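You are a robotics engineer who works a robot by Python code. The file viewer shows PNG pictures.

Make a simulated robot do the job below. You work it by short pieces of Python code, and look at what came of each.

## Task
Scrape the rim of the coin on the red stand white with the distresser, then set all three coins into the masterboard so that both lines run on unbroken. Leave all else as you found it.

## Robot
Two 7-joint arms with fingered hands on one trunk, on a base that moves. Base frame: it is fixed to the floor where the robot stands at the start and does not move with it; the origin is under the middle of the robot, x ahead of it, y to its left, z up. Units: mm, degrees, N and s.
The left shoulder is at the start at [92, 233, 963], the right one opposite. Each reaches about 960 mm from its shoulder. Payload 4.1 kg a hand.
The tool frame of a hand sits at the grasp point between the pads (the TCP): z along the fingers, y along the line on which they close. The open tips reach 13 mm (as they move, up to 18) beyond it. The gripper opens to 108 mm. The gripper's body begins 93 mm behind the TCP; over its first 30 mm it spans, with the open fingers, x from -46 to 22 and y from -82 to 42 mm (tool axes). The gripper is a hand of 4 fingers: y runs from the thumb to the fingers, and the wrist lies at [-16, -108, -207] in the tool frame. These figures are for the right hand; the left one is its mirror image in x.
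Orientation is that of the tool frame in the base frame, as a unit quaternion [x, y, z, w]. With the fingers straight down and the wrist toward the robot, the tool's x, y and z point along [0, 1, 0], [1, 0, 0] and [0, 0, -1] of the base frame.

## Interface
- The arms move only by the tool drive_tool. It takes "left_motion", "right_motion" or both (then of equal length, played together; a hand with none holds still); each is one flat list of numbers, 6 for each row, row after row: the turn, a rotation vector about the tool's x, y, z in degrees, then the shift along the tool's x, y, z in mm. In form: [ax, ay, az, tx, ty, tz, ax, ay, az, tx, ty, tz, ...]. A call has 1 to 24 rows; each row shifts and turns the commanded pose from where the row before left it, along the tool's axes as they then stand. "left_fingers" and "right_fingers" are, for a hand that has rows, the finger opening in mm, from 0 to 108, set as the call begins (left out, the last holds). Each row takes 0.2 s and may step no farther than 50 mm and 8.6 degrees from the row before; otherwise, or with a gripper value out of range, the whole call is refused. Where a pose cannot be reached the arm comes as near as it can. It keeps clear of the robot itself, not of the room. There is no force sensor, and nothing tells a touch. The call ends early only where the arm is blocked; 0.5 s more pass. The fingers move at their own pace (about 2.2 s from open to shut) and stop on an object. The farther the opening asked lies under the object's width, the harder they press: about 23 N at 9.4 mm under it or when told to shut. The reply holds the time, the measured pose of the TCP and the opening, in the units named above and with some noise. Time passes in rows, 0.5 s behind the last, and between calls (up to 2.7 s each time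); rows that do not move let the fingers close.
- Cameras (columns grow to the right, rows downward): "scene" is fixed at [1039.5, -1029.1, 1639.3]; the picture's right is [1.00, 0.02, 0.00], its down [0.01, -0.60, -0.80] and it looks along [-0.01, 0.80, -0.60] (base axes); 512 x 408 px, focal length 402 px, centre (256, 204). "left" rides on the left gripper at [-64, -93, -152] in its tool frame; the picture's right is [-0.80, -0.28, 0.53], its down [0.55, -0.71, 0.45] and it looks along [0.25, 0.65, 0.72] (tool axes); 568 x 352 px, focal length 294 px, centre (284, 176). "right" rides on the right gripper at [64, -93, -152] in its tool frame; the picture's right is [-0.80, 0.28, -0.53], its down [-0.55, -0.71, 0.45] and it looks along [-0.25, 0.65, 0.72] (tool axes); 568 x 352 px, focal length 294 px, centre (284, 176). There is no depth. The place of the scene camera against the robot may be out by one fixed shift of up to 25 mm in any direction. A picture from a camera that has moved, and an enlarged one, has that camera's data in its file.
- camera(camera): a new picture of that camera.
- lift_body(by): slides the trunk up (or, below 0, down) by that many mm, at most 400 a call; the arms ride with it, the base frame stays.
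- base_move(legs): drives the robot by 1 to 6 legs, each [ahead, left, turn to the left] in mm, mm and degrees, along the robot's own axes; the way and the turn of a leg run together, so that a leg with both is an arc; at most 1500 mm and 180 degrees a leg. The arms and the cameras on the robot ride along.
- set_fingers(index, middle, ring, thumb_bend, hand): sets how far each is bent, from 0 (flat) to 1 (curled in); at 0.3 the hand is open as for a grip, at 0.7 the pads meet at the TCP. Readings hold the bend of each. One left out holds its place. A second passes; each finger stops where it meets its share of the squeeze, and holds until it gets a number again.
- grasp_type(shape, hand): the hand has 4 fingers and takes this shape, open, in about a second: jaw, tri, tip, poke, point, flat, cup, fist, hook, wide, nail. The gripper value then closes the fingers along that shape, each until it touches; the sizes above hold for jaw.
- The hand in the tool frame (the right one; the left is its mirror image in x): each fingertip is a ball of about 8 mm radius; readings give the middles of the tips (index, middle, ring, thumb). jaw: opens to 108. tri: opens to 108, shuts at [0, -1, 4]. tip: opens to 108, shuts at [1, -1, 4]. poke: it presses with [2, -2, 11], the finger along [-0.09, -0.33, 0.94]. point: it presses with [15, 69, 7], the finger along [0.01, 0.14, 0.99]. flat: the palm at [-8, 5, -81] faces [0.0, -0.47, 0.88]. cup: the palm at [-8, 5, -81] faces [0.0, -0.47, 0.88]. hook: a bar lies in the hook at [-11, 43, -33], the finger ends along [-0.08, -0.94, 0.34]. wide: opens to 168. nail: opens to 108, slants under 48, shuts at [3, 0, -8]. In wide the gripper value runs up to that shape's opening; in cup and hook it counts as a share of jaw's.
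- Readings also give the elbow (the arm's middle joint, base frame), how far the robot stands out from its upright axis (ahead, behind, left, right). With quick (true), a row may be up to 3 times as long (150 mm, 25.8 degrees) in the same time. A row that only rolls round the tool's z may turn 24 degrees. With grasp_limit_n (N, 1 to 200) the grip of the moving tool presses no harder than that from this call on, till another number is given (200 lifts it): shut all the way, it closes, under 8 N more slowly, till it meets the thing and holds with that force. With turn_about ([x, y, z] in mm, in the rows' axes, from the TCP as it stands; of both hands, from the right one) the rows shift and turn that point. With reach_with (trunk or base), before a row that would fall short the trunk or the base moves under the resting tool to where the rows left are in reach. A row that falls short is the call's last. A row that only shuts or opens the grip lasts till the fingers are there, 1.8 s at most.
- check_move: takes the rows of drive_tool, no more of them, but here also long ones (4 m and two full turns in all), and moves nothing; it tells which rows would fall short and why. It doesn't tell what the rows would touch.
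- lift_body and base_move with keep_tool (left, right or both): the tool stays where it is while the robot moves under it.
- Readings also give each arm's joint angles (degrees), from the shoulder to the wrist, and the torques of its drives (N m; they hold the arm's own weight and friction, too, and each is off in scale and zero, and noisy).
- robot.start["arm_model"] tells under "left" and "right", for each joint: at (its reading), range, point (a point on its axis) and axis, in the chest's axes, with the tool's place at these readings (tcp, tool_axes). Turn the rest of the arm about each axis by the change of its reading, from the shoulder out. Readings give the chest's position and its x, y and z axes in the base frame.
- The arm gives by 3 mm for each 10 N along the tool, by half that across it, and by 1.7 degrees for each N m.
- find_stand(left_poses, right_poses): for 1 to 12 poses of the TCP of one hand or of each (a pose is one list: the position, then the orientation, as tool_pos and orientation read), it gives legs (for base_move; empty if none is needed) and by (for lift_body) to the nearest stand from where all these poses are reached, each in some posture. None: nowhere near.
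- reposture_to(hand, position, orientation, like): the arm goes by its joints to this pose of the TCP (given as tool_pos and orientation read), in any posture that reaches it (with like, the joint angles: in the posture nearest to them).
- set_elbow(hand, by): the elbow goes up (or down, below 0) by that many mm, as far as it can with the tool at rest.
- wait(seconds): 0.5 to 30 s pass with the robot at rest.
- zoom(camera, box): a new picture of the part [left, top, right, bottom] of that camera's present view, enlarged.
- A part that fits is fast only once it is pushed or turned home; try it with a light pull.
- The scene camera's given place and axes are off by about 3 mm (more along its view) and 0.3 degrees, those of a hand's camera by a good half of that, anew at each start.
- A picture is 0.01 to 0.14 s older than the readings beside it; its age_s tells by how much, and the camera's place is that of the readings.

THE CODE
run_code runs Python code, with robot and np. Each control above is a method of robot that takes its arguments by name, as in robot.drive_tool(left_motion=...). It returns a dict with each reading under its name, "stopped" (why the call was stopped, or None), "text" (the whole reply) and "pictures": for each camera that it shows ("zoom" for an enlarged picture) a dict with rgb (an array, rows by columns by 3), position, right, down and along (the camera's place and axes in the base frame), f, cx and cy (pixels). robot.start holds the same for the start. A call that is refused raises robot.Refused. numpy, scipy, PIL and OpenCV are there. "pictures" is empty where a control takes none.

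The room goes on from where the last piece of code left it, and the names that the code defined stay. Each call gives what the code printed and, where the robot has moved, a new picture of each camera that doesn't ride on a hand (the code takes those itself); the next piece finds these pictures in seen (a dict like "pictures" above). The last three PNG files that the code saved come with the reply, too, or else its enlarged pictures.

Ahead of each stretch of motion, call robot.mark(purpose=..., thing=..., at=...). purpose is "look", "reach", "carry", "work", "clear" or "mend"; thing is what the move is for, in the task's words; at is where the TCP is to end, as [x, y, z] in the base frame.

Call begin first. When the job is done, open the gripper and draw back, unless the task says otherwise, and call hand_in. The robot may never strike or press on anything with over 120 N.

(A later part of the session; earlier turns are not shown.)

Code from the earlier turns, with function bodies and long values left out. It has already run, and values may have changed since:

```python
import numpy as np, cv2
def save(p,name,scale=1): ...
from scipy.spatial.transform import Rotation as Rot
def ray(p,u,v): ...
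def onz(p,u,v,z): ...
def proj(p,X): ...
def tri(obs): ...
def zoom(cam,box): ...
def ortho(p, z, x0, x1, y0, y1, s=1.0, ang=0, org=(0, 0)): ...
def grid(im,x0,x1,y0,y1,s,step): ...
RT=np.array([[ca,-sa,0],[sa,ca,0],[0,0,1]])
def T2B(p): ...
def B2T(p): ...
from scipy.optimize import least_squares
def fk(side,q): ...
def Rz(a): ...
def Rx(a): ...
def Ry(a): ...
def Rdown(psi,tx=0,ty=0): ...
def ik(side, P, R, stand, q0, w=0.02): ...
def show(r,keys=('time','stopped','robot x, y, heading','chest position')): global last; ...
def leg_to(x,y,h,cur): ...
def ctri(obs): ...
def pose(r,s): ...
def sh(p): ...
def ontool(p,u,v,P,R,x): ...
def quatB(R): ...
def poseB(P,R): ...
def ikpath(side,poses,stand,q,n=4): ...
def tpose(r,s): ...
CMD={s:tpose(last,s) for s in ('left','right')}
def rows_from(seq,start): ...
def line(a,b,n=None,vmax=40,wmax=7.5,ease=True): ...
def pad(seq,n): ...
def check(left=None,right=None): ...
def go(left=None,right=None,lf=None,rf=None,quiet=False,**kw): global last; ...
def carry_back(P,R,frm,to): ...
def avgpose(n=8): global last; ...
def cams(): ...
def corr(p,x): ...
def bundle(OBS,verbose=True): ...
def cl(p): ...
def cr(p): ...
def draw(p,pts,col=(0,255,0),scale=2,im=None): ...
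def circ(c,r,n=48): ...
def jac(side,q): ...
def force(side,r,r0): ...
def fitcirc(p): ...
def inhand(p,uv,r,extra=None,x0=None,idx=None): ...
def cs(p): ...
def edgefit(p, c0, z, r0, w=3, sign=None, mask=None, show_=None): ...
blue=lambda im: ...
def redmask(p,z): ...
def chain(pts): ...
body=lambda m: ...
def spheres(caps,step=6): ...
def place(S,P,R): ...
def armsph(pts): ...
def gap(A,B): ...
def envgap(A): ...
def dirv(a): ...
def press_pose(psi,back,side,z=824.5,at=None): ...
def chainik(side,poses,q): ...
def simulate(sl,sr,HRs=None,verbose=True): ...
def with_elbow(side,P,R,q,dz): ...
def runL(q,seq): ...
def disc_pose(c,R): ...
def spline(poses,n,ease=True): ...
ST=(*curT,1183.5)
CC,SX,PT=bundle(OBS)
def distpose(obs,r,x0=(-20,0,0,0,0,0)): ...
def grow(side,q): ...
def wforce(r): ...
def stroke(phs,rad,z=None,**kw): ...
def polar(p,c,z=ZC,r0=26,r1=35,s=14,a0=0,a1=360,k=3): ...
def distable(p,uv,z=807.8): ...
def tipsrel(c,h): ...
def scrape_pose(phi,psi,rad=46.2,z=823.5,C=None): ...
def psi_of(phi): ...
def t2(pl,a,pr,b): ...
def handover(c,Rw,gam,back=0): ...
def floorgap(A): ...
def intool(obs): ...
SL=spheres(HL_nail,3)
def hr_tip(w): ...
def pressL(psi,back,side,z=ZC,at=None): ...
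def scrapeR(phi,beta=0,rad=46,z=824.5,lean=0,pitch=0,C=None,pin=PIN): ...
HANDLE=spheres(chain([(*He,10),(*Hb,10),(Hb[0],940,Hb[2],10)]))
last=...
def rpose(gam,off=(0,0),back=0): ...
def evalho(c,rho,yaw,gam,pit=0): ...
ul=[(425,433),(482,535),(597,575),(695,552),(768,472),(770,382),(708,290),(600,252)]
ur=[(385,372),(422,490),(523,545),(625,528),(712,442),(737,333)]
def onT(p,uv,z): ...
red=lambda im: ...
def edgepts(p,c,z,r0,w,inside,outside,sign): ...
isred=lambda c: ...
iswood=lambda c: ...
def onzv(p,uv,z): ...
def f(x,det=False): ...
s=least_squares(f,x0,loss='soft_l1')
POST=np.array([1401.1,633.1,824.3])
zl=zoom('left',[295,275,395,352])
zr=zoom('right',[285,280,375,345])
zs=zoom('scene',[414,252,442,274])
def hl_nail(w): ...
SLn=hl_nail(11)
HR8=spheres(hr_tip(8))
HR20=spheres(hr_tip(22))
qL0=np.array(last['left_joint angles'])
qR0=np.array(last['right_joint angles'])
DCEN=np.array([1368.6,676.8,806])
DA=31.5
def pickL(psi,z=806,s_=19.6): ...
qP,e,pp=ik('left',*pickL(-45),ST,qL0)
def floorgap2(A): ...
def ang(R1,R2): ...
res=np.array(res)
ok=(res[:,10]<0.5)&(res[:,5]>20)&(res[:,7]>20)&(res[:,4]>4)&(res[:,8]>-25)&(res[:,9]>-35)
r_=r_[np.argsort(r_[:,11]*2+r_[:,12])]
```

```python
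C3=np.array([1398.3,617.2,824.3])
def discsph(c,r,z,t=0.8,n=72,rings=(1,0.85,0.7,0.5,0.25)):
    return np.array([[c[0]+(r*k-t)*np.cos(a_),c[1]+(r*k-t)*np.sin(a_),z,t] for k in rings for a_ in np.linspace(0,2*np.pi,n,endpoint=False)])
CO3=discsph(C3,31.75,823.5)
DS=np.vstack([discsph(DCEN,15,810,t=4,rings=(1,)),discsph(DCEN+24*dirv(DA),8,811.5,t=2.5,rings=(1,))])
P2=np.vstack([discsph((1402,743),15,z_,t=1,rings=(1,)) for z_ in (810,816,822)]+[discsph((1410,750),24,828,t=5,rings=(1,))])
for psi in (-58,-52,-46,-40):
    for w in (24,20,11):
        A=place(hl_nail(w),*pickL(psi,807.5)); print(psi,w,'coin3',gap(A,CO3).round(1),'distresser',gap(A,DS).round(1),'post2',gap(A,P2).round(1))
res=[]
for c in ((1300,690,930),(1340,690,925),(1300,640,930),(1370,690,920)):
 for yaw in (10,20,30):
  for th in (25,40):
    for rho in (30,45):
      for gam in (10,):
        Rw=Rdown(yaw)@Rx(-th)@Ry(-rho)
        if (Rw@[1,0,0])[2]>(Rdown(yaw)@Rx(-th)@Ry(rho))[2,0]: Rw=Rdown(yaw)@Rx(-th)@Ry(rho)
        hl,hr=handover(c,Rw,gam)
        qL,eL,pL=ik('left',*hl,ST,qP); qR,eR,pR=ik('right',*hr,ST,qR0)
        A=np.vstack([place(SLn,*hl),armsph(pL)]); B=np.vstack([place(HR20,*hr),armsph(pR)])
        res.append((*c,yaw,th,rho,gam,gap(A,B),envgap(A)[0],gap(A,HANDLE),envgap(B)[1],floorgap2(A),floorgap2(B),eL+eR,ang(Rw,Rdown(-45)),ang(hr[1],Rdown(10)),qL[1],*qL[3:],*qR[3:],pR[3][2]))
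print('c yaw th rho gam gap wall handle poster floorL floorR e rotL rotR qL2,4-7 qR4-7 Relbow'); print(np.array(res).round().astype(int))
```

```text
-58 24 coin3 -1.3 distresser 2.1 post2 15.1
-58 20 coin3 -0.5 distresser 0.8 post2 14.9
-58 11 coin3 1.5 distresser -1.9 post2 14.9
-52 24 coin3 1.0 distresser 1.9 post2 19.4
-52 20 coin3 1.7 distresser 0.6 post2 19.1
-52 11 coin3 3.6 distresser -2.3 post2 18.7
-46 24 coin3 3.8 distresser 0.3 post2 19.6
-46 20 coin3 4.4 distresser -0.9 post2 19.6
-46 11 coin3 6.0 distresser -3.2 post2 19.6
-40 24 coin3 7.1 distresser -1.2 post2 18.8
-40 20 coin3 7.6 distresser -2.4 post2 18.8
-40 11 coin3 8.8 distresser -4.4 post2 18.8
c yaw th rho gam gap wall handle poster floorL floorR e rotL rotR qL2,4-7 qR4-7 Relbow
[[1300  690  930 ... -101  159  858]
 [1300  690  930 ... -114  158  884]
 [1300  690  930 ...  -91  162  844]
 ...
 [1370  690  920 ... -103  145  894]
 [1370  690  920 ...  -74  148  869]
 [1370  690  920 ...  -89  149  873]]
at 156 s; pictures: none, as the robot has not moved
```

```python
np.set_printoptions(threshold=100000)
print('c yaw th rho gam gap wall handle poster floorL floorR e rotL rotR qL2,4-7 qR4-7 Relbow'); print(np.array(res).round().astype(int))
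```

```text
c yaw th rho gam gap wall handle poster floorL floorR e rotL rotR qL2,4-7 qR4-7 Relbow
[[1300  690  930   10   25   30   10    8   62   40  208   87  -39    0   61  102    6  127   43  -78    6  110  -11 -101  159  858]
 [1300  690  930   10   25   45   10    8   24   31  227   81  -13    0   66   98   10  120   61  -74    6  101  -18 -114  158  884]
 [1300  690  930   10   40   30   10    8   66   41  204   80  -53    0   64   99    3  126   50  -64   -9  109  -22  -91  162  844]
 [1300  690  930   10   40   45   10    8   26   45  220   73  -31    0   68   97    8  118   71  -63  -11  101  -29 -105  162  866]
 [1300  690  930   20   25   30   10    8   96   60  193   87  -39    0   69   95   -2  130   28  -78    8  113    0  -99  153  858]
 [1300  690  930   20   25   45   10    8   56   34  212   81  -18    0   73   90    2  125   48  -73    9  106  -11 -111  152  879]
 [1300  690  930   20   40   30   10    8  103   66  182   80  -52    0   71   94   -5  130   35  -62   -7  114  -12  -86  156  845]
 [1300  690  930   20   40   45   10    8   60   51  200   74  -37    0   73   90    1  124   58  -60   -8  107  -22 -101  155  860]
 [1300  690  930   30   25   30   10    8  132   89  168   87  -33    0   77   89  -10  132   13  -76    9  115   11  -97  148  864]
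 [1300  690  930   30   25   45   10    8   92   56  189   81  -18    0   80   83   -7  129   34  -72   10  109   -2 -109  146  879]
 [1300  690  930   30   40   30   10    8  139  100  157   80  -45    0   79   88  -15  132   21  -60   -8  116   -1  -82  150  852]
 [1300  690  930   30   40   45   10    8   98   74  177   74  -38    0   80   84   -7  128   44  -58   -6  111  -14  -96  150  859]
 [1340  690  925   10   25   30   10    8   62   70  182   82  -33    0   61  102    5  120   41  -75    5  108   -6  -98  158  864]
 [1340  690  925   10   25   45   10    8   24   67  201   76   -7    0   66   98    9  114   60  -71    5   99  -14 -111  158  890]
 [1340  690  925   10   40   30   10    8   66   67  182   75  -47    0   64   99    3  120   48  -61  -10  107  -18  -87  161  850]
 [1340  690  925   10   40   45   10    8   26   77  201   66  -26    0   68   97    7  112   70  -61  -13   99  -26 -102  161  871]
 [1340  690  925   20   25   30   10    8   96   82  173   82  -31    0   69   95   -3  123   26  -75    8  110    4  -96  152  866]
 [1340  690  925   20   25   45   10    8   56   64  191   76  -11    0   73   90    1  119   46  -70    9  103   -7 -108  151  886]
 [1340  690  925   20   40   30   10    8  103   85  166   75  -45    0   71   94   -6  124   33  -59   -7  111   -8  -83  155  852]
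 [1340  690  925   20   40   45   10    8   60   76  182   68  -31    0   73   90    1  118   56  -58   -8  104  -18  -97  155  866]
 [1340  690  925   30   25   30   10    8  132  106  151   82  -23    0   77   89  -11  125   11  -73   10  111   15  -93  146  874]
 [1340  690  925   30   25   45   10    8   92   77  169   76  -10    0   80   83   -8  123   32  -69   10  106    2 -106  145  887]
 [1340  690  925   30   40   30   10    8  139  113  143   75  -36    0   79   88  -16  125   19  -57   -7  113    3  -78  149  861]
 [1340  690  925   30   40   45   10    8   98   91  161   68  -30    0   80   84   -8  122   42  -55   -7  109  -10  -92  149  867]
 [1300  640  930   10   25   30   10    8  112   81  176   87  -55    0   61  102    0  130   35  -79    7  119  -10 -104  156  842]
 [1300  640  930   10   25   45   10    8   74   61  194   81  -33    0   66   98    4  125   54  -74    8  110  -24 -115  149  864]
 [1300  640  930   10   40   30   10    8  116   82  177   80  -67    0   64   99   -2  130   42  -64   -8  118  -22  -93  159  830]
 [1300  640  930   10   40   45   10    8   76   72  194   73  -50    0   68   97    4  123   64  -62   -9  110  -31 -107  158  847]
 [1300  640  930   20   25   30   10    8  146  105  166   87  -54    0   69   95   -8  133   20  -78    8  122    1 -103  151  843]
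 [1300  640  930   20   25   45   10    8  106   75  185   81  -36    0   73   90   -4  129   41  -74   10  115  -12 -115  148  861]
 [1300  640  930   20   40   30   10    8  153  112  165   80  -64    0   71   94  -11  133   28  -62   -8  122  -12  -88  154  833]
 [1300  640  930   20   40   45   10    8  110   88  186   74  -53    0   73   90   -4  128   51  -60   -7  116  -23 -103  153  844]
 [1300  640  930   30   25   30   10    8  182  137  155   87  -46    0   77   89  -16  134    6  -75    9  124   13 -100  147  851]
 [1300  640  930   30   25   45   10    8  142  102  176   81  -35    0   80   83  -13  132   27  -72    9  118   -2 -113  144  862]
 [1300  640  930   30   40   30   10    8  189  148  153   80  -53    0   79   88  -21  134   15  -58  -10  124    0  -83  149  844]
 [1300  640  930   30   40   45   10    8  148  116  171   74  -51    0   80   84  -13  131   38  -57   -7  120  -14  -99  148  846]
 [1370  690  920   10   25   30   10    8   62   94  165   70  -28    0   61  102    5  115   39  -72    5  105   -3  -96  158  869]
 [1370  690  920   10   25   45   10    8   24   86  184   63   -3    0   66   98    8  108   59  -69    3   97  -11 -108  157  894]
 [1370  690  920   10   40   30   10    8   66   91  165   62  -42    0   64   99    2  115   47  -59  -10  105  -16  -84  161  855]
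 [1370  690  920   10   40   45   10    8   26  102  185   49  -22    0   68   97    7  107   69  -59  -15   97  -23  -99  161  875]
 [1370  690  920   20   25   30   10    8   96  103  157   70  -24    0   69   95   -3  118   25  -72    8  107    7  -93  151  873]
 [1370  690  920   20   25   45   10    8   56   89  174   65   -5    0   73   90    1  114   45  -68    8  101   -3 -106  151  892]
 [1370  690  920   20   40   30   10    8  103  104  155   62  -39    0   71   94   -7  118   32  -57   -8  108   -5  -80  154  858]
 [1370  690  920   20   40   45   10    8   60   99  169   53  -26    0   73   90    0  113   55  -55  -10  102  -16  -94  155  871]
 [1370  690  920   30   25   30   10    8  132  123  139   71  -15    0   77   89  -11  120   10  -70   10  108   19  -90  145  882]
 [1370  690  920   30   25   45   10    8   92   98  156   65   -3    0   80   83   -8  117   30  -66   10  104    5 -103  145  894]
 [1370  690  920   30   40   30   10    8  139  129  133   52  -28    0   79   88  -17  120   18  -54   -8  110    6  -74  148  869]
 [1370  690  920   30   40   45   10    8   98  110  150   57  -24    0   80   84   -9  117   41  -53   -7  106   -7  -89  149  873]]
at 156 s; pictures: none, as the robot has not moved
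```

```python
def RwHO(yaw,th,rho):
    A1=Rdown(yaw)@Rx(-th)@Ry(-rho); A2=Rdown(yaw)@Rx(-th)@Ry(rho); return A1 if A1[2,0]<A2[2,0] else A2
HOc=np.array([1350,690,950.]); HOR=RwHO(24,20,42); GAM=8
hl,hr=handover(HOc,HOR,GAM); wait=handover(HOc,HOR,GAM,back=120)[1]
print(hl,hr,wait[0]); print(ik('right',*wait,ST,qR0)[0],ik('right',*wait,ST,qR0)[2][3],ik('right',*hr,ST,qR0)[0],ik('right',*hr,ST,qR0)[2][3])
def tipat(al,lat=15.5,s_=24): return DCEN+s_*dirv(al)+lat*dirv(al-90)
RP=Rdown(-35); TIPi=np.array([-3,20,-8.])
def handat(tip,z): 
    P=tip-RP@TIPi; P[2]=z; return P,RP
land=handat(tipat(DA,19),808.5); hov=(land[0]+[0,0,22],RP); print(land[0])
P0,R0_=CMD['right']
sr=spline([CMD['right'],(P0-R0_[:,2]*45,R0_),wait],9)
sl=[CMD['left']]*2+spline([CMD['left'],(np.array([1384,696,865.]),Rdown(-22)@Ry(0)),hov],10)
SL_old=SL; SL=hl_nail(26)
simulate(sl,sr,HR20)
print([(round(gap(place(SL,*p),CO3)),round(gap(place(SL,*p),P2))) for p in sl+[land]],gap(place(SL,*land),DS))
check(left=sl,right=sr)
```

```text
(array([1350.  ,  704.64,  933.63]), array([[-0.09,  0.86,  0.5 ],
       [ 0.77,  0.38, -0.51],
       [-0.63,  0.34, -0.7 ]])) (array([1349.79,  686.74,  951.79]), array([[ 0.86,  0.5 ,  0.03],
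       [ 0.27, -0.51,  0.82],
       [ 0.43, -0.7 , -0.58]])) [1346.53  588.62 1020.8 ]
[  49.25   21.62  -40.24  128.8    39.44 -115.    172.  ] [1334.3   213.04  973.98] [  40.22   -7.82  -32.45  104.24    5.67 -112.65  146.23] [1193.71  336.73  906.26]
[1384.33  687.07  808.5 ]
hands, Lwall, Lposter, Rwall, Rposter, eL, eR, Lelbow v,z, Relbow z, q6L, q6R
[[  25   57  267  205  117    0    0  701  848  887  -67  -84]
 [  49   57  267  211  116    0    0  701  848  885  -67  -87]
 [  69   57  265  215  119    0    0  711  854  883  -69  -94]
 [  84   59  263  220  125    0    0  723  862  882  -71 -102]
 [  92   63  260  224  131    0    0  736  873  884  -74 -110]
 [  93   69  256  229   99    0    0  747  884  929  -77 -115]
 [  86   79  249  225   83    0    0  757  896  973  -80 -115]
 [  77   92  239  222   83    0    6  764  908  978  -83 -115]
 [  69   91  230  225   84    0   13  768  918  974  -85 -115]
 [  77   88  223  225   84    0   13  771  919  974  -84 -115]
 [  84   88  216  225   84    0   13  771  919  974  -83 -115]
 [  87   88  211  225   84    0   13  771  919  974  -82 -115]]
[(76, 58), (76, 58), (77, 58), (78, 58), (77, 57), (73, 56), (67, 54), (59, 52), (52, 50), (41, 44), (28, 38), (19, 36), (10, 19)] -1.3770739926662614
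right hand would fall short: row 8, 9 (row 8: joint 6, 7 at its end (1 is at the shoulder); short by 4.0 mm and 2.0 degrees; another posture of the arm reaches the last pose; with reach_with the robot looks for a place from which the rows are in reach)
left fingertips at the last pose, as now bent (base frame): [[1527.0, -223.0, 837.0], [1536.0, -211.0, 889.0], [1552.0, -203.0, 897.0], [1524.0, -213.0, 838.0]]
right fingertips at the last pose, as now bent (base frame): [[1448.0, -286.0, 1005.0], [1411.0, -305.0, 1049.0], [1390.0, -304.0, 1049.0], [1442.0, -261.0, 1032.0]]
at 158 s; pictures: scene
```

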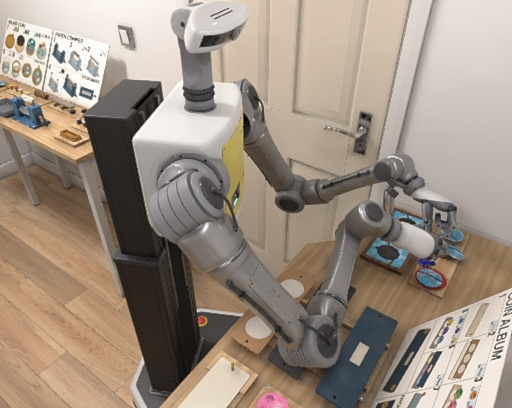

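```python
HOc=np.array([1355,690,962.]); HOR=RwHO(25,25,32); GAM=8
hl,hr=handover(HOc,HOR,GAM); wait=(hr[0]+np.array([0,-115,25]),hr[1])
for p in (wait,hr): q,e,pp=ik('right',*p,ST,qR0); print(p[0],q.round(),round(e,2),pp[3])
W0=31; TIPi=np.array([-3,7+W0/2,-8.]); SL=hl_nail(W0)
land=handat(tipat(DA,19),808.5); hov=(land[0]+[0,0,20],RP); print(land[0],gap(place(SL,*land),DS))
sr=spline([CMD['right'],(P0-R0_[:,2]*45,R0_),wait],9)
sl=[CMD['left']]*2+spline([CMD['left'],(np.array([1383,696,865.]),Rdown(-22)),hov],10)
o=simulate(sl,sr,HR20)
txt=robot.check_move(left_motion=rows_from(sl,CMD['left']),right_motion=rows_from(pad(sr,len(sl)),CMD['right']))['text']; print(txt)
if 'every row is in reach' in txt and o[:,0].min()>15 and o[:,9].min()>878:
    robot.mark(purpose='mend',thing='distresser',at=list(T2B(land[0])))
    r=go(left=sl,right=sr,lf=W0,rf=24); print(r['left_fingertips'])
    zl=zoom('left',[220,190,400,330]); save(zl,'a.png',2); zs=zoom('scene',[405,240,455,290]); save(zs,'b.png',2)
```

```text
[1355.06  571.46  988.17] [  31.    5.  -26.  130.   18. -114.  144.] 0.01 [1212.51  239.15  869.48]
[1355.06  686.46  963.17] [  37.   -2.  -33.  110.   13. -102.  147.] 0.01 [1209.69  296.79  891.78]
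[1382.28  688.5   808.5 ] 1.9428165788441785
hands, Lwall, Lposter, Rwall, Rposter, eL, eR, Lelbow v,z, Relbow z, q6L, q6R
[[  24   57  267  205  117    0    0  701  848  887  -67  -84]
 [  48   57  267  210  115    0    0  701  848  885  -67  -87]
 [  71   57  265  212  118    0    0  711  854  881  -69  -91]
 [  89   59  263  214  121    0    0  723  862  878  -71  -96]
 [ 101   63  259  216  120    0    0  736  873  874  -74 -101]
 [ 104   70  255  218  117    0    0  747  884  872  -77 -105]
 [ 103   80  248  220  113    0    0  757  896  871  -80 -109]
 [  99   92  238  221  111    0    0  764  908  870  -83 -112]
 [  90   90  229  221  109    0    0  769  917  870  -85 -114]
 [  88   88  223  221  109    0    0  771  918  870  -84 -114]
 [  88   88  217  221  109    0    0  771  918  870  -83 -114]
 [  89   87  212  221  109    0    0  772  918  870  -82 -114]]
every row is in reach
left fingertips at the last pose, as now bent (base frame): [[1526.0, -221.0, 835.0], [1535.0, -209.0, 887.0], [1551.0, -201.0, 895.0], [1523.0, -211.0, 836.0]]
right fingertips at the last pose, as now bent (base frame): [[1448.0, -302.0, 972.0], [1408.0, -330.0, 1008.0], [1387.0, -330.0, 1006.0], [1436.0, -281.0, 1002.0]]
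at 160 s; pictures: scene
```

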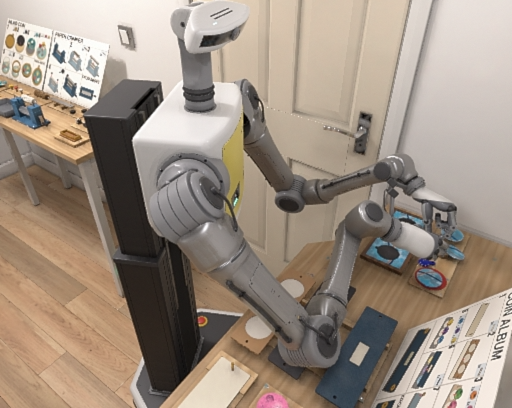

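```python
print(fk('right',qR0)[2][0]+[0,0,ST[3]], ik('right',*tpose(last,'right'),ST,qR0)[2][3], B2T(last['right_elbow']), last['trunk travel left (down, up)'], last['chest position'])
for dz in (0,50,90):
    S_=(ST[0],ST[1],ST[2],ST[3]+dz)
    for nm,p in (('wait',wait),('hr',hr)):
        q,e,pp=ik('right',*p,S_,qR0); print(dz,nm,q.round(),round(e,2),pp[3].round())
    for phi in (-85,0,50):
        q,e,pp=ik('right',*scrapeR(phi,C=POST),S_,np.array([50,15,-55,100,0,-100,110.])); print(dz,'scrape',phi,q.round(),round(e,2),pp[3].round())
    for nm,p in (('land',land),('hl',hl),('press',pressL(-12,14,0,at=POST))):
        q,e,pp=ik('left',*p,S_,qL0); print(dz,nm,q.round(),round(e,2),pp[3].round(),gap(armsph(pp),HANDLE).round())
q=ik('right',*hr,ST,qR0)[0]
for dz in (20,40,80): print(dz,with_elbow('right',*hr,q,dz).round())
```

```text
[  66.4 -164.7 1184.2] [1250.97  220.77  890.02] [1247.92  218.32  895.1 ] [-692.0, 248.0] [872.1, -218.6, 1185.5]
0 wait [  31.    5.  -26.  130.   18. -114.  144.] 0.01 [1213.  239.  869.]
0 hr [  37.   -2.  -33.  110.   13. -102.  147.] 0.01 [1210.  297.  892.]
0 scrape -85 [  48.   18.  -61.  100.   14. -105.   92.] 0.0 [1313.  232.  953.]
0 scrape 0 [ 52.  25. -49.  88.  59. -65.  -5.] 0.03 [1347.  206.  990.]
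0 scrape 50 [ 62.   5. -27.  52.  71. -92. -72.] 0.05 [1309.  344. 1027.]
0 land [ 35.  21. -26.  97.  50. -81. -19.] 0.01 [978. 760. 907.] 88.0
0 hl [ 17.   5.  -7. 124.  21. -72.  24.] 0.01 [917. 643. 828.] 100.0
0 press [ 17.  16. -25. 116.  25. -71.   1.] 0.0 [886. 701. 838.] 138.0
50 wait [  26.    9.  -31.  128.   17. -105.  145.] 0.01 [1203.  197.  904.]
50 hr [ 33.   1. -37. 108.  12. -95. 147.] 0.01 [1201.  271.  925.]
50 scrape -85 [ 46.  17. -64.  95.  11. -99.  94.] 0.0 [1301.  225.  987.]
50 scrape 0 [ 50.  24. -52.  83.  58. -59.  -7.] 0.03 [1338.  206. 1028.]
50 scrape 50 [ 62.   2. -28.  43.  70. -87. -79.] 0.08 [1298.  356. 1074.]
50 land [ 33.  19. -28.  92.  49. -75. -23.] 0.01 [968. 749. 944.] 80.0
50 hl [ 13.   3.  -7. 121.  22. -65.  19.] 0.01 [893. 623. 868.] 100.0
50 press [ 14.  15. -26. 110.  24. -64.  -2.] 0.0 [870. 687. 879.] 135.0
90 wait [ 23.  12. -35. 125.  16. -97. 146.] 0.01 [1195.  169.  936.]
90 hr [ 30.   2. -39. 105.  11. -89. 148.] 0.01 [1195.  253.  954.]
90 scrape -85 [ 44.  17. -67.  91.   9. -94.  95.] 0.0 [1291.  222. 1015.]
90 scrape 0 [ 49.  22. -55.  79.  58. -54. -10.] 0.03 [1330.  210. 1057.]
90 scrape 50 [ 66.  -1. -31.  28.  74. -81. -88.] 0.26 [1289.  381. 1132.]
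90 land [ 31.  18. -29.  87.  48. -71. -26.] 0.01 [964. 739. 976.] 75.0
90 hl [ 10.   2.  -7. 117.  23. -59.  15.] 0.01 [878. 610. 902.] 100.0
90 press [ 12.  14. -27. 106.  23. -58.  -5.] 0.0 [861. 676. 914.] 134.0
20 [ 41.   7. -40. 112.  20. -99. 157.]
40 [ 45.  12. -45. 113.  25. -96. 164.]
80 [ 50.  19. -51. 114.  30. -91. 172.]
at 160 s; pictures: none, as the robot has not moved
```

```python
robot.mark(purpose='mend',thing='distresser',at=list(T2B(land[0])))
z0=last['chest position'][2]
r=robot.lift_body(by=45); show(r)
dz=r['chest position'][2]-z0; print(dz)
for s_ in ('left','right'): CMD[s_]=(CMD[s_][0]+np.array([0,0,45.]),CMD[s_][1])
ST=(ST[0],ST[1],ST[2],ST[3]+45)
P0,R0_=CMD['right']
sr=spline([CMD['right'],(P0-R0_[:,2]*40,R0_),wait],9)
sl=[CMD['left']]*1+spline([CMD['left'],(np.array([1383,696,880.]),Rdown(-24)),hov],11)
o=simulate(sl,sr,HR20)
txt=robot.check_move(left_motion=rows_from(sl,CMD['left']),right_motion=rows_from(pad(sr,len(sl)),CMD['right']))['text']; print(txt)
if 'every row is in reach' in txt and o[:,0].min()>15 and o[:,9].min()>890:
    r=go(left=sl,right=sr,lf=W0,rf=24); print(r['left_fingertips'])
    zl=zoom('left',[220,190,400,330]); save(zl,'a.png',2); zs=zoom('scene',[405,240,455,290]); save(zs,'b.png',2)
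```

```text
{'time': 161.1, 'stopped': None, 'robot x, y, heading': [869.5, -219.0, -7.3], 'chest position': [874.0, -218.0, 1229.4]}
left T [1382.98  704.54  927.5 ] psi 8.1 z [ 37.1 -45.  -81.2] w 0.1 q [ 21.  13.  -8. 111.  42. -68.  11.] elbow [915. 698. 893.]
right T [1382.01  680.33  941.6 ] psi -18.1 z [ 26.2  80.3 -53.5] w 20.6 q [ 37.  12. -62. 102. -23. -82. 141.] elbow [1246.  217.  932.]
43.90000000000009
hands, Lwall, Lposter, Rwall, Rposter, eL, eR, Lelbow v,z, Relbow z, q6L, q6R
[[  23   57  271  204  138    0    0  699  893  932  -67  -84]
 [  45   57  270  209  137    0    0  708  898  930  -69  -86]
 [  65   58  267  211  140    0    0  719  905  924  -71  -90]
 [  84   60  264  213  135    0    0  731  914  918  -73  -93]
 [  97   65  259  215  128    0    0  741  923  912  -76  -97]
 [  99   72  253  218  122    0    0  750  932  907  -78 -100]
 [  97   82  244  220  116    0    0  756  941  903  -80 -103]
 [  93   94  235  221  112    0    0  760  948  901  -81 -105]
 [  88   96  227  221  109    0    0  763  952  900  -82 -106]
 [  86   96  221  221  109    0    0  763  951  900  -80 -106]
 [  87   94  216  221  109    0    0  762  950  900  -78 -106]
 [  89   92  212  221  109    0    0  761  949  900  -77 -106]]
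every row is in reach
left fingertips at the last pose, as now bent (base frame): [[1523.0, -222.0, 836.0], [1535.0, -209.0, 888.0], [1552.0, -200.0, 896.0], [1524.0, -212.0, 838.0]]
right fingertips at the last pose, as now bent (base frame): [[1448.0, -302.0, 972.0], [1408.0, -330.0, 1008.0], [1388.0, -330.0, 1006.0], [1437.0, -282.0, 1001.0]]
{'time': 164.3, 'stopped': None}
left T [1382.75  687.03  828.  ] psi -35.0 z [  -0.3    0.  -100. ] w 30.1 q [ 34.  22. -29.  96.  50. -77. -19.] elbow [970. 763. 951.]
right T [1356.79  572.97  988.8 ] psi -30.7 z [ -4.2  90.9 -41.5] w 25.9 q [  28.   13.  -34.  129.   20. -104.  150.] elbow [1223.  181.  911.]
left err [ 0.47 -1.47 -0.5 ] [0.   0.16 0.01]
right err [1.73 1.5  0.63] [ 0.09 -0.    0.14]
[[-0.8, 23.0, -8.2], [9.4, -3.8, -51.6], [26.9, -8.6, -61.0], [0.4, -24.6, -7.9]]
at 164 s; pictures: scene, a.png, b.png
```

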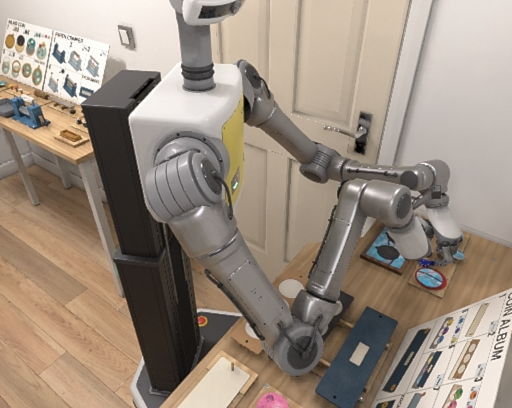

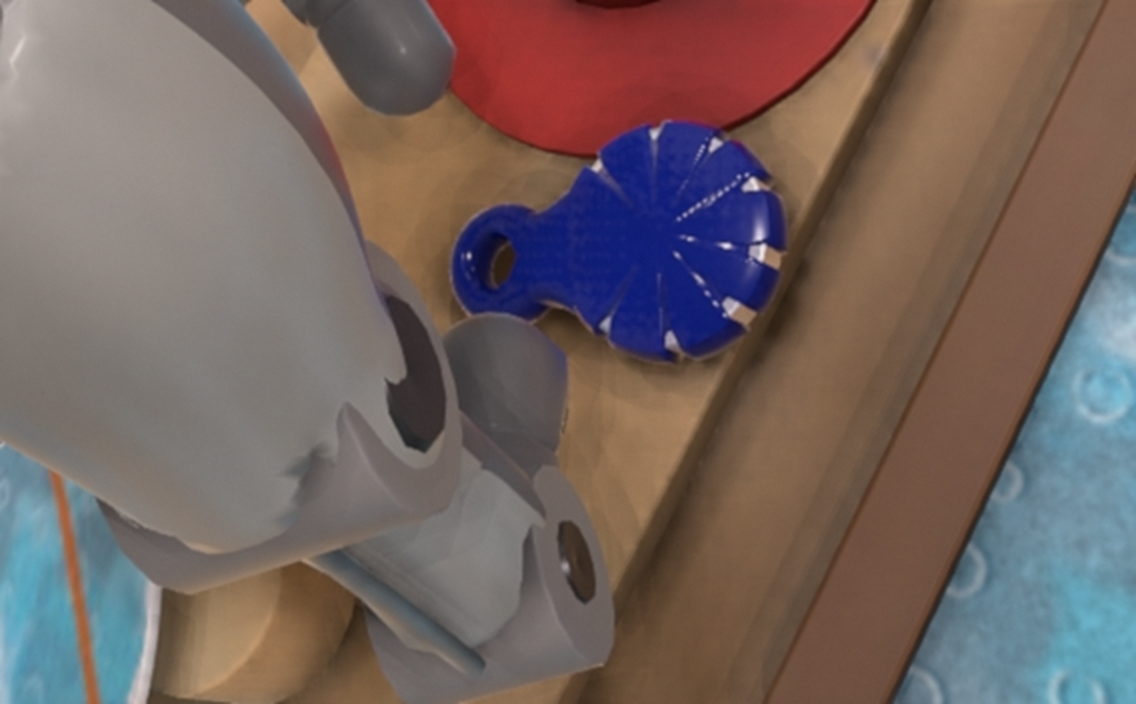

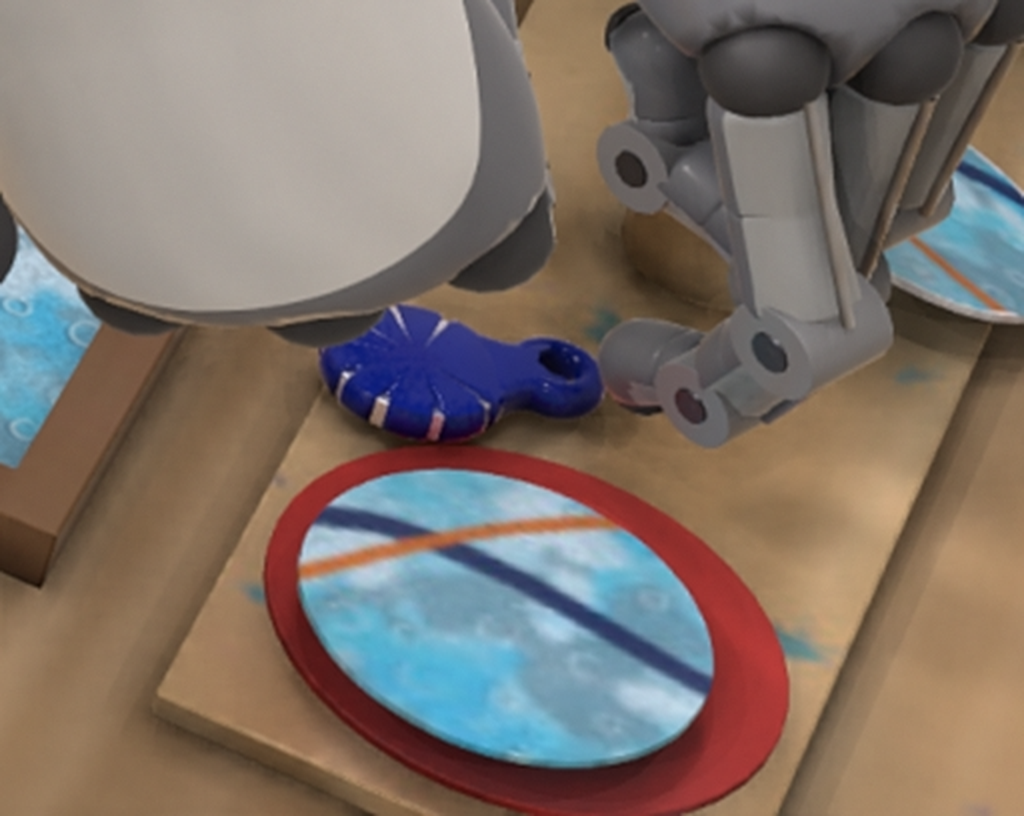

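```python
ul2=[(605,325),(672,340),(732,305),(760,252),(752,185),(713,146),(656,133),(599,166)]
q=np.array([onT(cl(zl),u_,812.7) for u_ in ul2]); s1=least_squares(lambda x:np.linalg.norm(q[:,:2]-x[:2],axis=1)-x[2],[1370,672,13]); print(s1.x,onT(cl(zl),(497,258),811.5))
DCEN=np.array([*(0.5*s1.x[:2]+0.5*DCEN[:2]),806])
TIPi=np.array([-0.8,23,-8.2])
land=handat(tipat(DA,18.7,22.5),808.3)
arc=[handat(tipat(al,15.3,22.7),808.3) for al in (33,39,45,51,55.5)]
fin=(DCEN+np.array([0.5,1,0])+18.3*dirv(55)+[0,0,1.5],RP)
print(land[0],[p[0] for p in arc],fin[0])
FR=np.array([[1331,v_,812.5,1] for v_ in range(600,872,2)])
print([(gap(place(SL,*p),CO3).round(),gap(place(SL,*p),P2).round(),gap(place(SL,*p),FR).round()) for p in [land]+arc+[fin]])
seq=line(CMD['left'],land,3)+arc
r=go(left=seq)
zl=zoom('left',[220,170,400,310]); save(zl,'a.png',2); zs=zoom('scene',[405,240,455,290]); save(zs,'b.png',2)
```

```text
[1369.49  678.09   13.4 ] [1390.33  690.78  811.5 ]
[1379.62  687.1   808.3 ] [array([1378.03,  690.82,  808.3 ]), array([1377.93,  693.69,  808.3 ]), array([1377.53,  696.53,  808.3 ]), array([1376.84,  699.31,  808.3 ]), array([1376.13,  701.33,  808.3 ])] [1380.04  693.44  807.5 ]
[(np.float64(8.0), np.float64(20.0), np.float64(7.0)), (np.float64(11.0), np.float64(18.0), np.float64(6.0)), (np.float64(14.0), np.float64(17.0), np.float64(6.0)), (np.float64(16.0), np.float64(15.0), np.float64(6.0)), (np.float64(19.0), np.float64(14.0), np.float64(5.0)), (np.float64(21.0), np.float64(13.0), np.float64(5.0)), (np.float64(14.0), np.float64(16.0), np.float64(7.0))]
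{'time': 166.2, 'stopped': None}
left T [1376.02  700.36  809.4 ] psi -34.8 z [  -0.3    0.  -100. ] w 30.3 q [ 33.  23. -29.  94.  51. -75. -21.] elbow [961. 765. 946.]
right T [1356.6   573.07  988.9 ] psi -30.7 z [ -4.2  90.9 -41.5] w 25.9 q [  28.   13.  -34.  129.   20. -104.  150.] elbow [1223.  181.  911.]
left err [-0.11 -0.97  1.1 ] [0.   0.16 0.23]
at 166 s; pictures: scene, a.png, b.png
```

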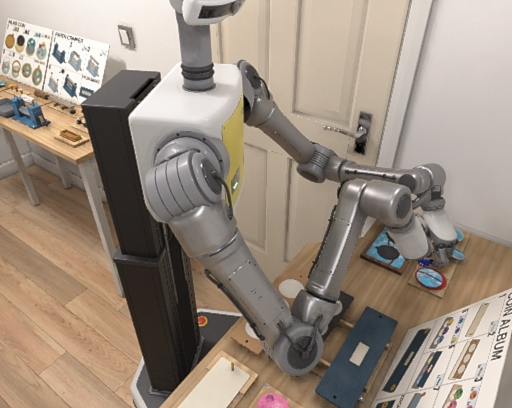

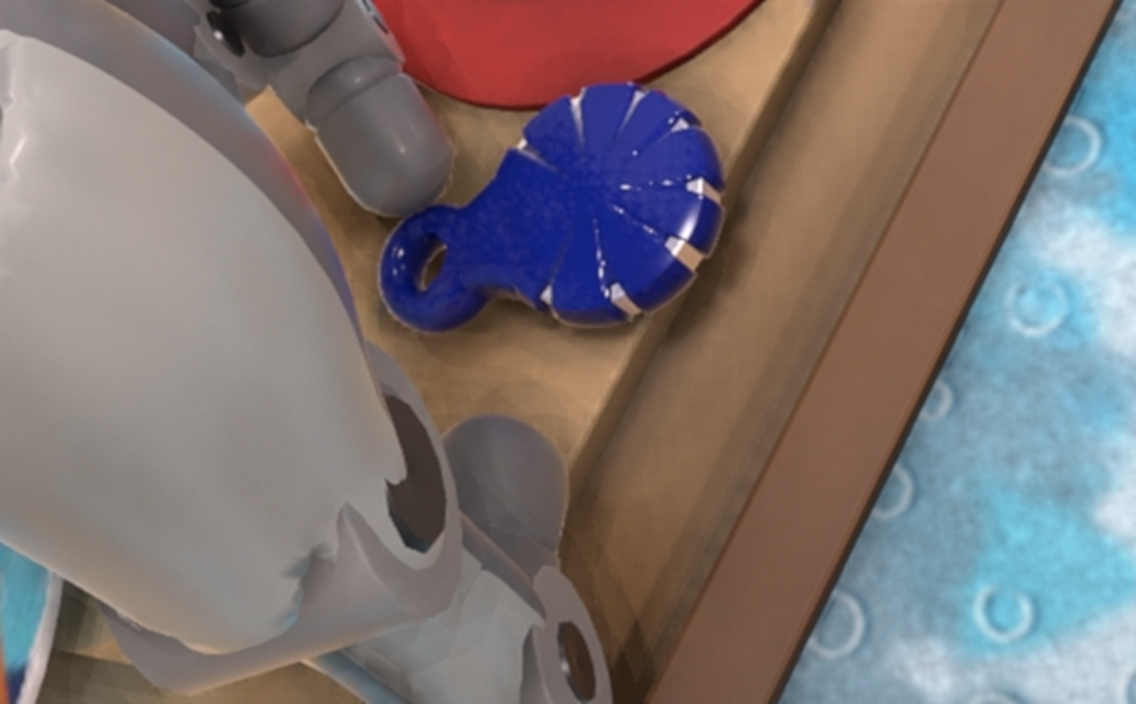

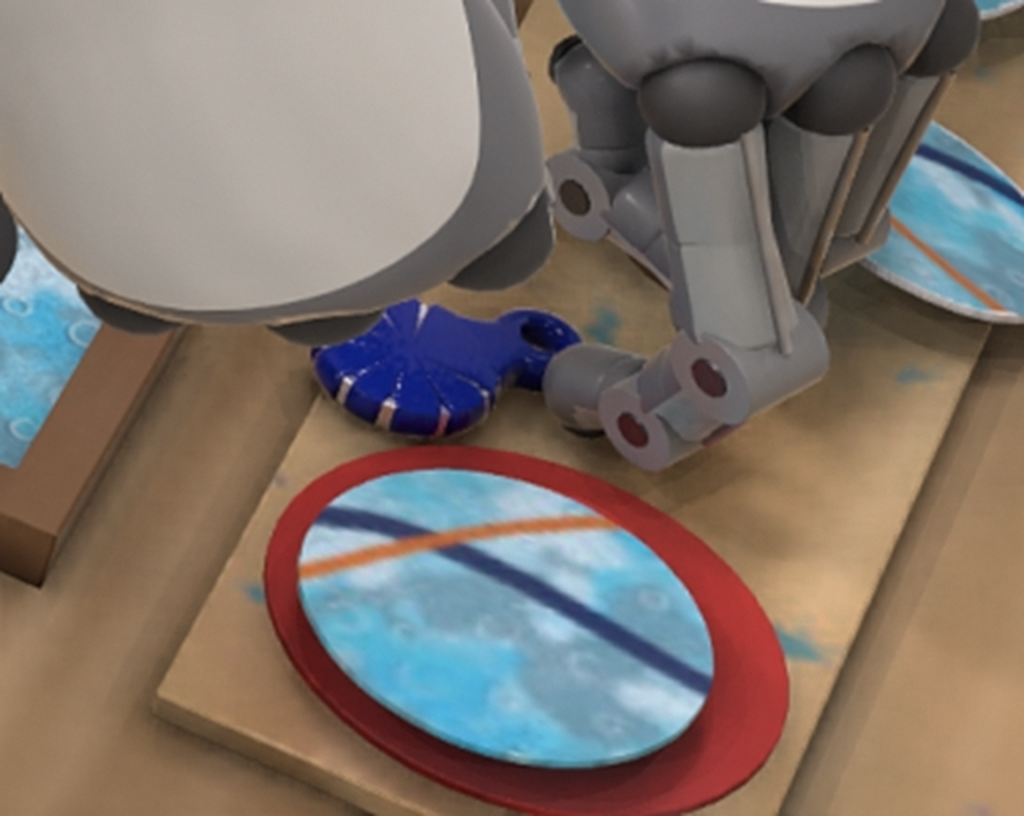

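```python
ul2=[(547,296),(617,292),(678,248),(699,186),(680,127),(638,96),(577,103),(522,145)]
q=np.array([onT(cl(zl),u_,812.7) for u_ in ul2]); s1=least_squares(lambda x:np.linalg.norm(q[:,:2]-x[:2],axis=1)-x[2],[1370,672,13]); e=onT(cl(zl),(429,267),811.5); print(s1.x,e)
an=np.degrees(np.arctan2(q[:,1]-s1.x[1],q[:,0]-s1.x[0]))%360; print(an,(np.unwrap(an,period=360).mean()-180)%360,np.degrees(np.arctan2(e[1]-s1.x[1],e[0]-s1.x[0])))
PL,RL=tpose(last,'left'); tl=np.array(last['left_fingertips'])@RL.T+PL; print(tl,proj(cl(zl),(RT@tl.T).T)*2)
```

```text
[1365.51  681.13   13.25] [1383.08  698.    811.5 ]
[ 94.23 134.87 173.12 206.14 242.61 276.01 312.9  351.54] 43.9292947594256 43.83855466368161
[[1394.48  686.59  817.55]
 [1378.4   710.25  860.99]
 [1384.46  727.36  870.38]
 [1356.06  714.72  817.36]] [[387.68 140.95]
 [132.09 226.19]
 [-65.94 326.12]
 [493.96 476.91]]
at 166 s; pictures: none, as the robot has not moved
```

```python
DCEN=np.array([1365.3,680.8,806]); DA=44
pk=(DCEN+18.6*dirv(DA)+[0,0,0.9],Rdown(-46)); print(pk[0],gap(place(SL,*pk),CO3))
r=go(left=line(CMD['left'],pk,3),lf=24)
print(r['left_fingertips'])
r=go(left=[pk],lf=0,grasp_limit_n=5)
print(r['left_fingertips'])
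zl=zoom('left',[230,170,400,310]); save(zl,'a.png',2); zs=zoom('scene',[410,245,450,280]); save(zs,'b.png',2)
```

```text
[1378.68  693.72  806.9 ] 7.07226366511436
{'time': 167.4, 'stopped': None}
left T [1378.1   694.15  807.7 ] psi -45.7 z [  -0.3    0.  -100. ] w 22.8 q [ 36.  24. -30.  90.  59. -76. -32.] elbow [973. 774. 960.]
right T [1356.51  573.02  988.9 ] psi -30.8 z [ -4.2  90.8 -41.6] w 25.9 q [  28.   13.  -34.  129.   20. -104.  150.] elbow [1223.  181.  911.]
left err [-0.58  0.43  0.8 ] [0.02 0.16 0.26]
[[-2.5, 19.4, -8.0], [9.5, -5.3, -51.6], [26.9, -8.6, -61.0], [0.0, -20.5, -9.1]]
{'time': 168.9, 'stopped': None}
left T [1378.27  693.9   808.  ] psi -45.7 z [  -0.3    0.  -100. ] w 7.7 q [ 36.  24. -30.  90.  59. -76. -32.] elbow [973. 774. 960.]
right T [1356.57  572.93  988.9 ] psi -30.8 z [ -4.2  90.8 -41.6] w 25.9 q [  28.   13.  -34.  129.   20. -104.  150.] elbow [1223.  181.  911.]
left err [-0.41  0.18  1.1 ] [0.02 0.16 0.26]
[[-2.7, 12.6, -8.3], [8.6, -3.9, -56.6], [27.2, -6.9, -65.1], [-2.2, -11.2, -8.5]]
at 169 s; pictures: scene, a.png, b.png
```

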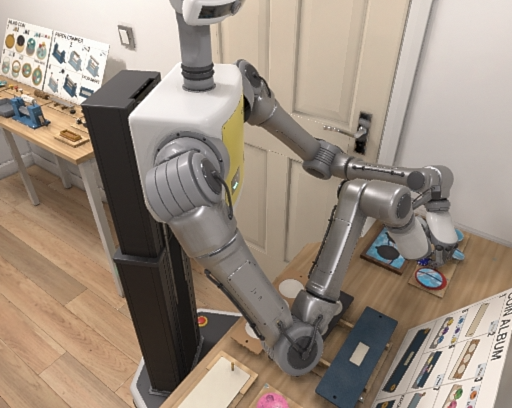

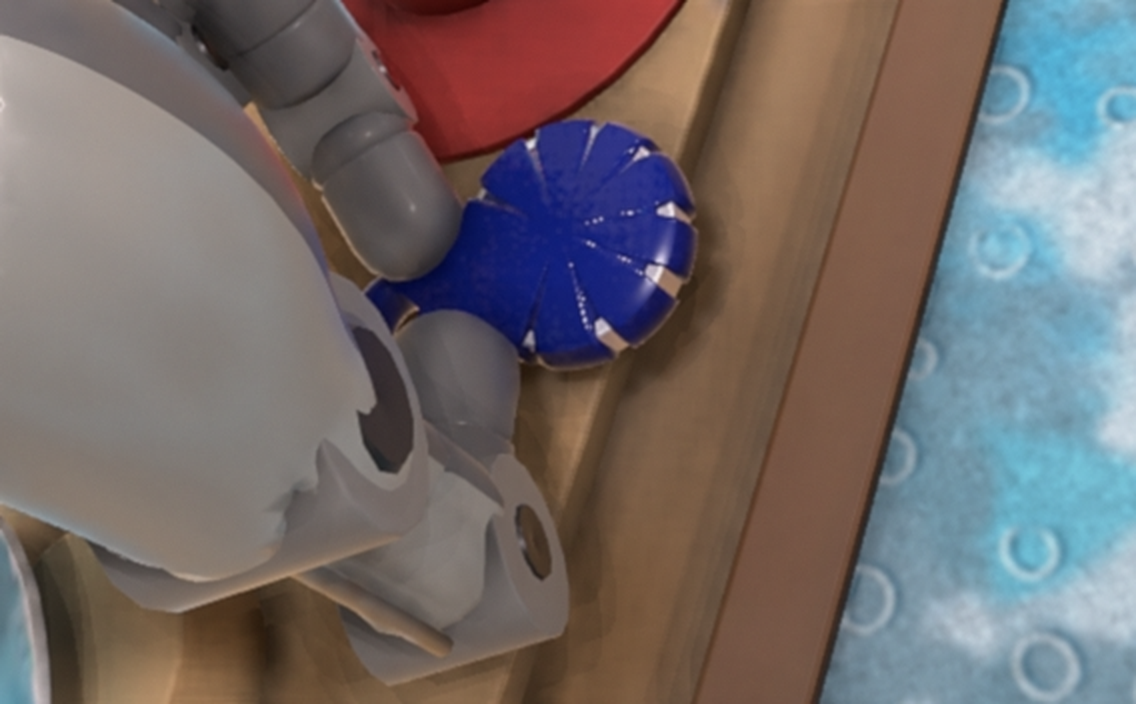

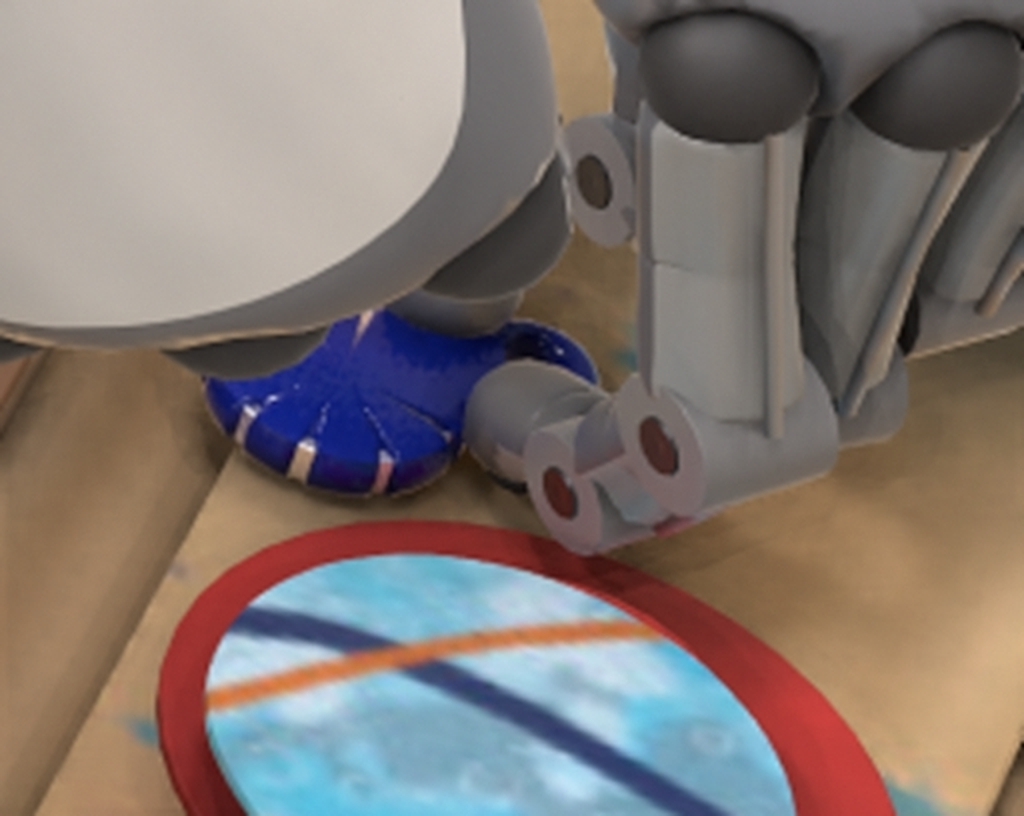

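```python
P0,R0_=CMD['left']
robot.mark(purpose='carry',thing='distresser',at=list(T2B(hl[0])))
r=go(left=[(P0+[0,0,dz_],R0_) for dz_ in (5,12,20)],grasp_limit_n=7)
print(r['left_fingertips'])
zl=zoom('left',[230,170,400,310]); save(zl,'a.png',2); zs=zoom('scene',[410,240,450,275]); save(zs,'b.png',2)
```

```text
{'time': 170.0, 'stopped': None}
left T [1378.5   693.21  826.9 ] psi -45.7 z [  -0.3    0.  -100. ] w 6.7 q [ 37.  24. -29.  92.  60. -78. -30.] elbow [980. 779. 968.]
right T [1356.65  572.99  988.8 ] psi -30.7 z [ -4.6  90.8 -41.6] w 25.9 q [  28.   13.  -34.  129.   20. -104.  150.] elbow [1223.  181.  911.]
left err [-0.18 -0.51  0.  ] [0.02 0.16 0.26]
[[-3.0, 10.7, -8.2], [9.7, -2.0, -63.3], [26.2, -5.1, -71.0], [-2.0, -11.5, -8.5]]
at 170 s; pictures: scene, a.png, b.png
```

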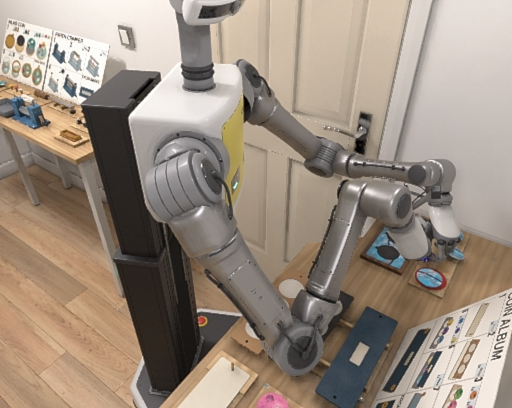

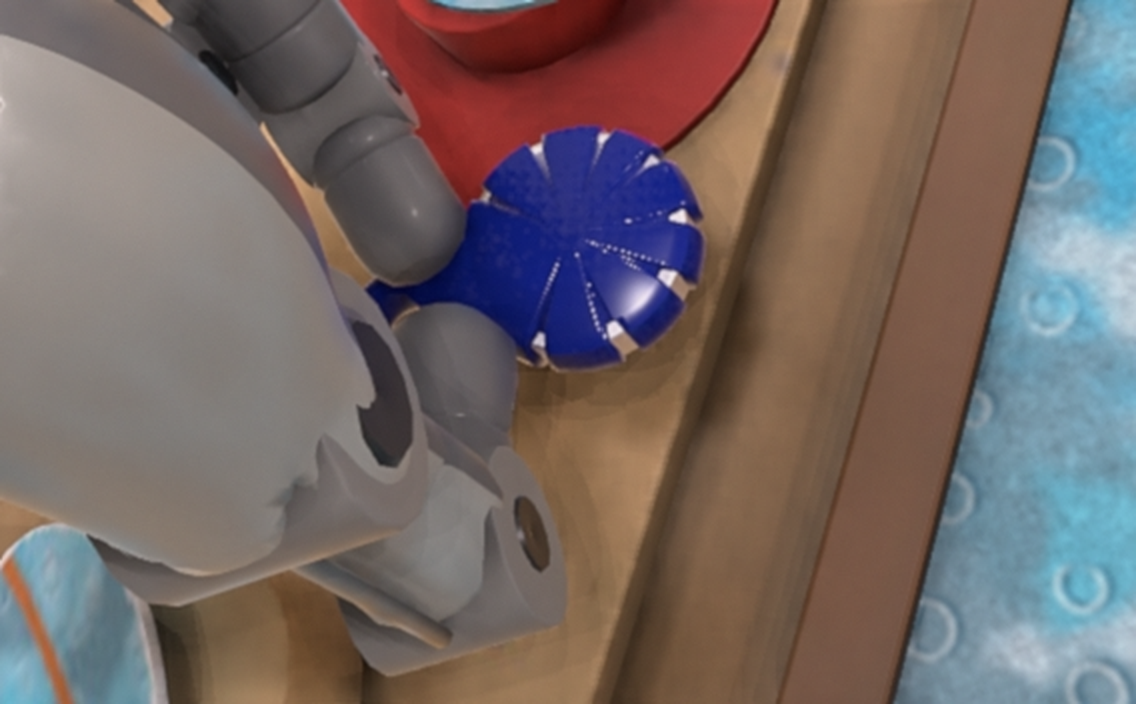

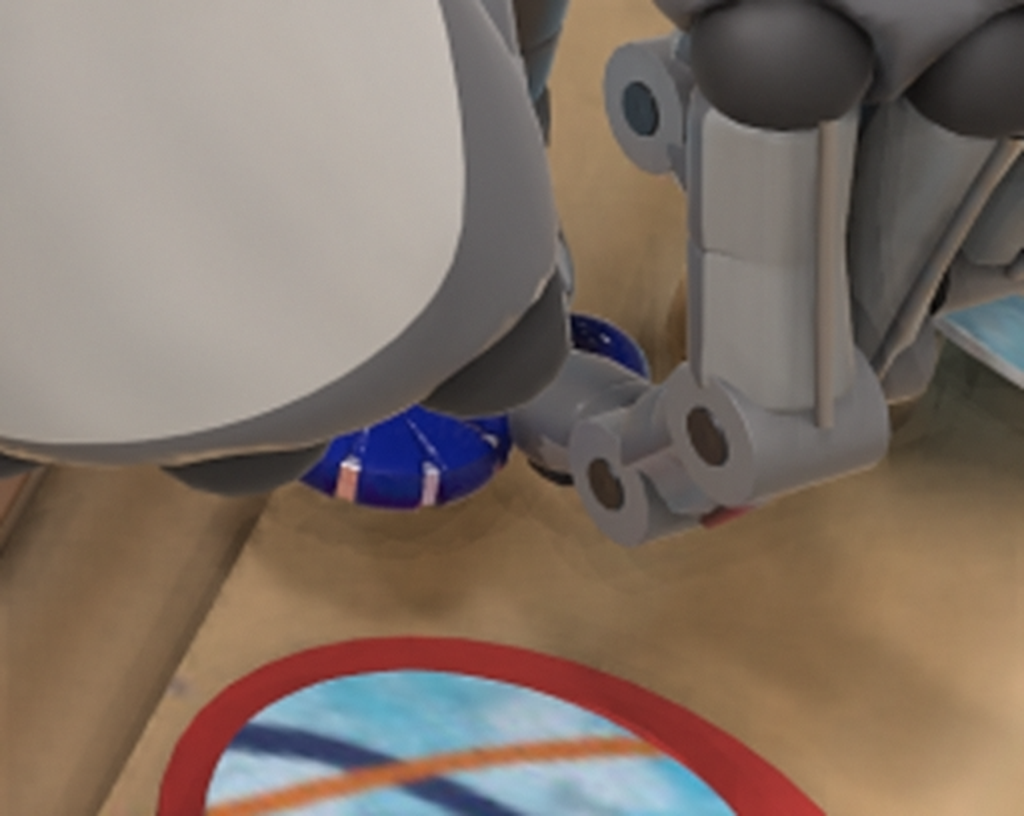

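```python
uv=[(485,198),(537,149),(603,139),(651,161),(678,217),(669,274),(615,330),(540,341)]
x=distpose([(cl(zl),range(8),uv)],last,(-20,0,-3,0,0,0))
DC=x[:3].copy(); Rd=Rot.from_rotvec(np.radians(x[3:])).as_matrix()
SL=hl_nail(7); qL0=np.array(last['left_joint angles']); qR0=np.array(last['right_joint angles'])
for c in ((1340,690,955),(1320,690,965)):
  for gam in (0,15,30):
    RLh=RwHO(25,25,32); HOR=RLh@Rd
    hl,hr=handover(c,HOR,gam)
    qL,eL,pL=ik('left',*hl,ST,qL0); qR,eR,pR=ik('right',*hr,ST,qR0)
    A=np.vstack([place(SL,*hl),armsph(pL)]); B=np.vstack([place(HR8,*hr),armsph(pR)])
    print(c,gam,gap(A,B).round(1),qL.round(),qR.round(),round(eL+eR,2),pR[3].round(),floorgap2(A).round(),floorgap2(B).round())
```

```text
in hand [-19.02   2.11   0.77  -1.55   5.75   1.69] res 1.0 centre [1366.35  678.43  826.16]
(1340, 690, 955) 0 1.7 [ 11.  -4.  -1. 124.  22. -71.  11.] [ 34.   6. -38. 110.  23. -91. 146.] 0.01 [1225.  248.  926.] 116.0 29.0
(1340, 690, 955) 15 1.5 [ 11.  -4.  -1. 124.  22. -71.  11.] [ 28.   3. -42. 112.   6. -83. 156.] 0.02 [1186.  237.  899.] 116.0 2.0
(1340, 690, 955) 30 1.1 [ 11.  -4.  -1. 124.  22. -71.  11.] [ 22.   1. -47. 109. -13. -75. 168.] 0.02 [1146.  234.  881.] 116.0 -16.0
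(1320, 690, 965) 0 1.7 [ 10.  -3.  -1. 128.  23. -73.  12.] [ 34.   5. -39. 113.  21. -94. 147.] 0.01 [1220.  253.  924.] 126.0 27.0
(1320, 690, 965) 15 1.5 [ 10.  -3.  -1. 128.  23. -73.  12.] [ 27.   3. -44. 114.   4. -86. 157.] 0.02 [1181.  242.  898.] 126.0 1.0
(1320, 690, 965) 30 1.1 [ 10.  -3.  -1. 128.  23. -73.  12.] [ 22.   0. -49. 111. -14. -78. 170.] 0.02 [1142.  237.  881.] 126.0 -16.0
at 170 s; pictures: none, as the robot has not moved
```

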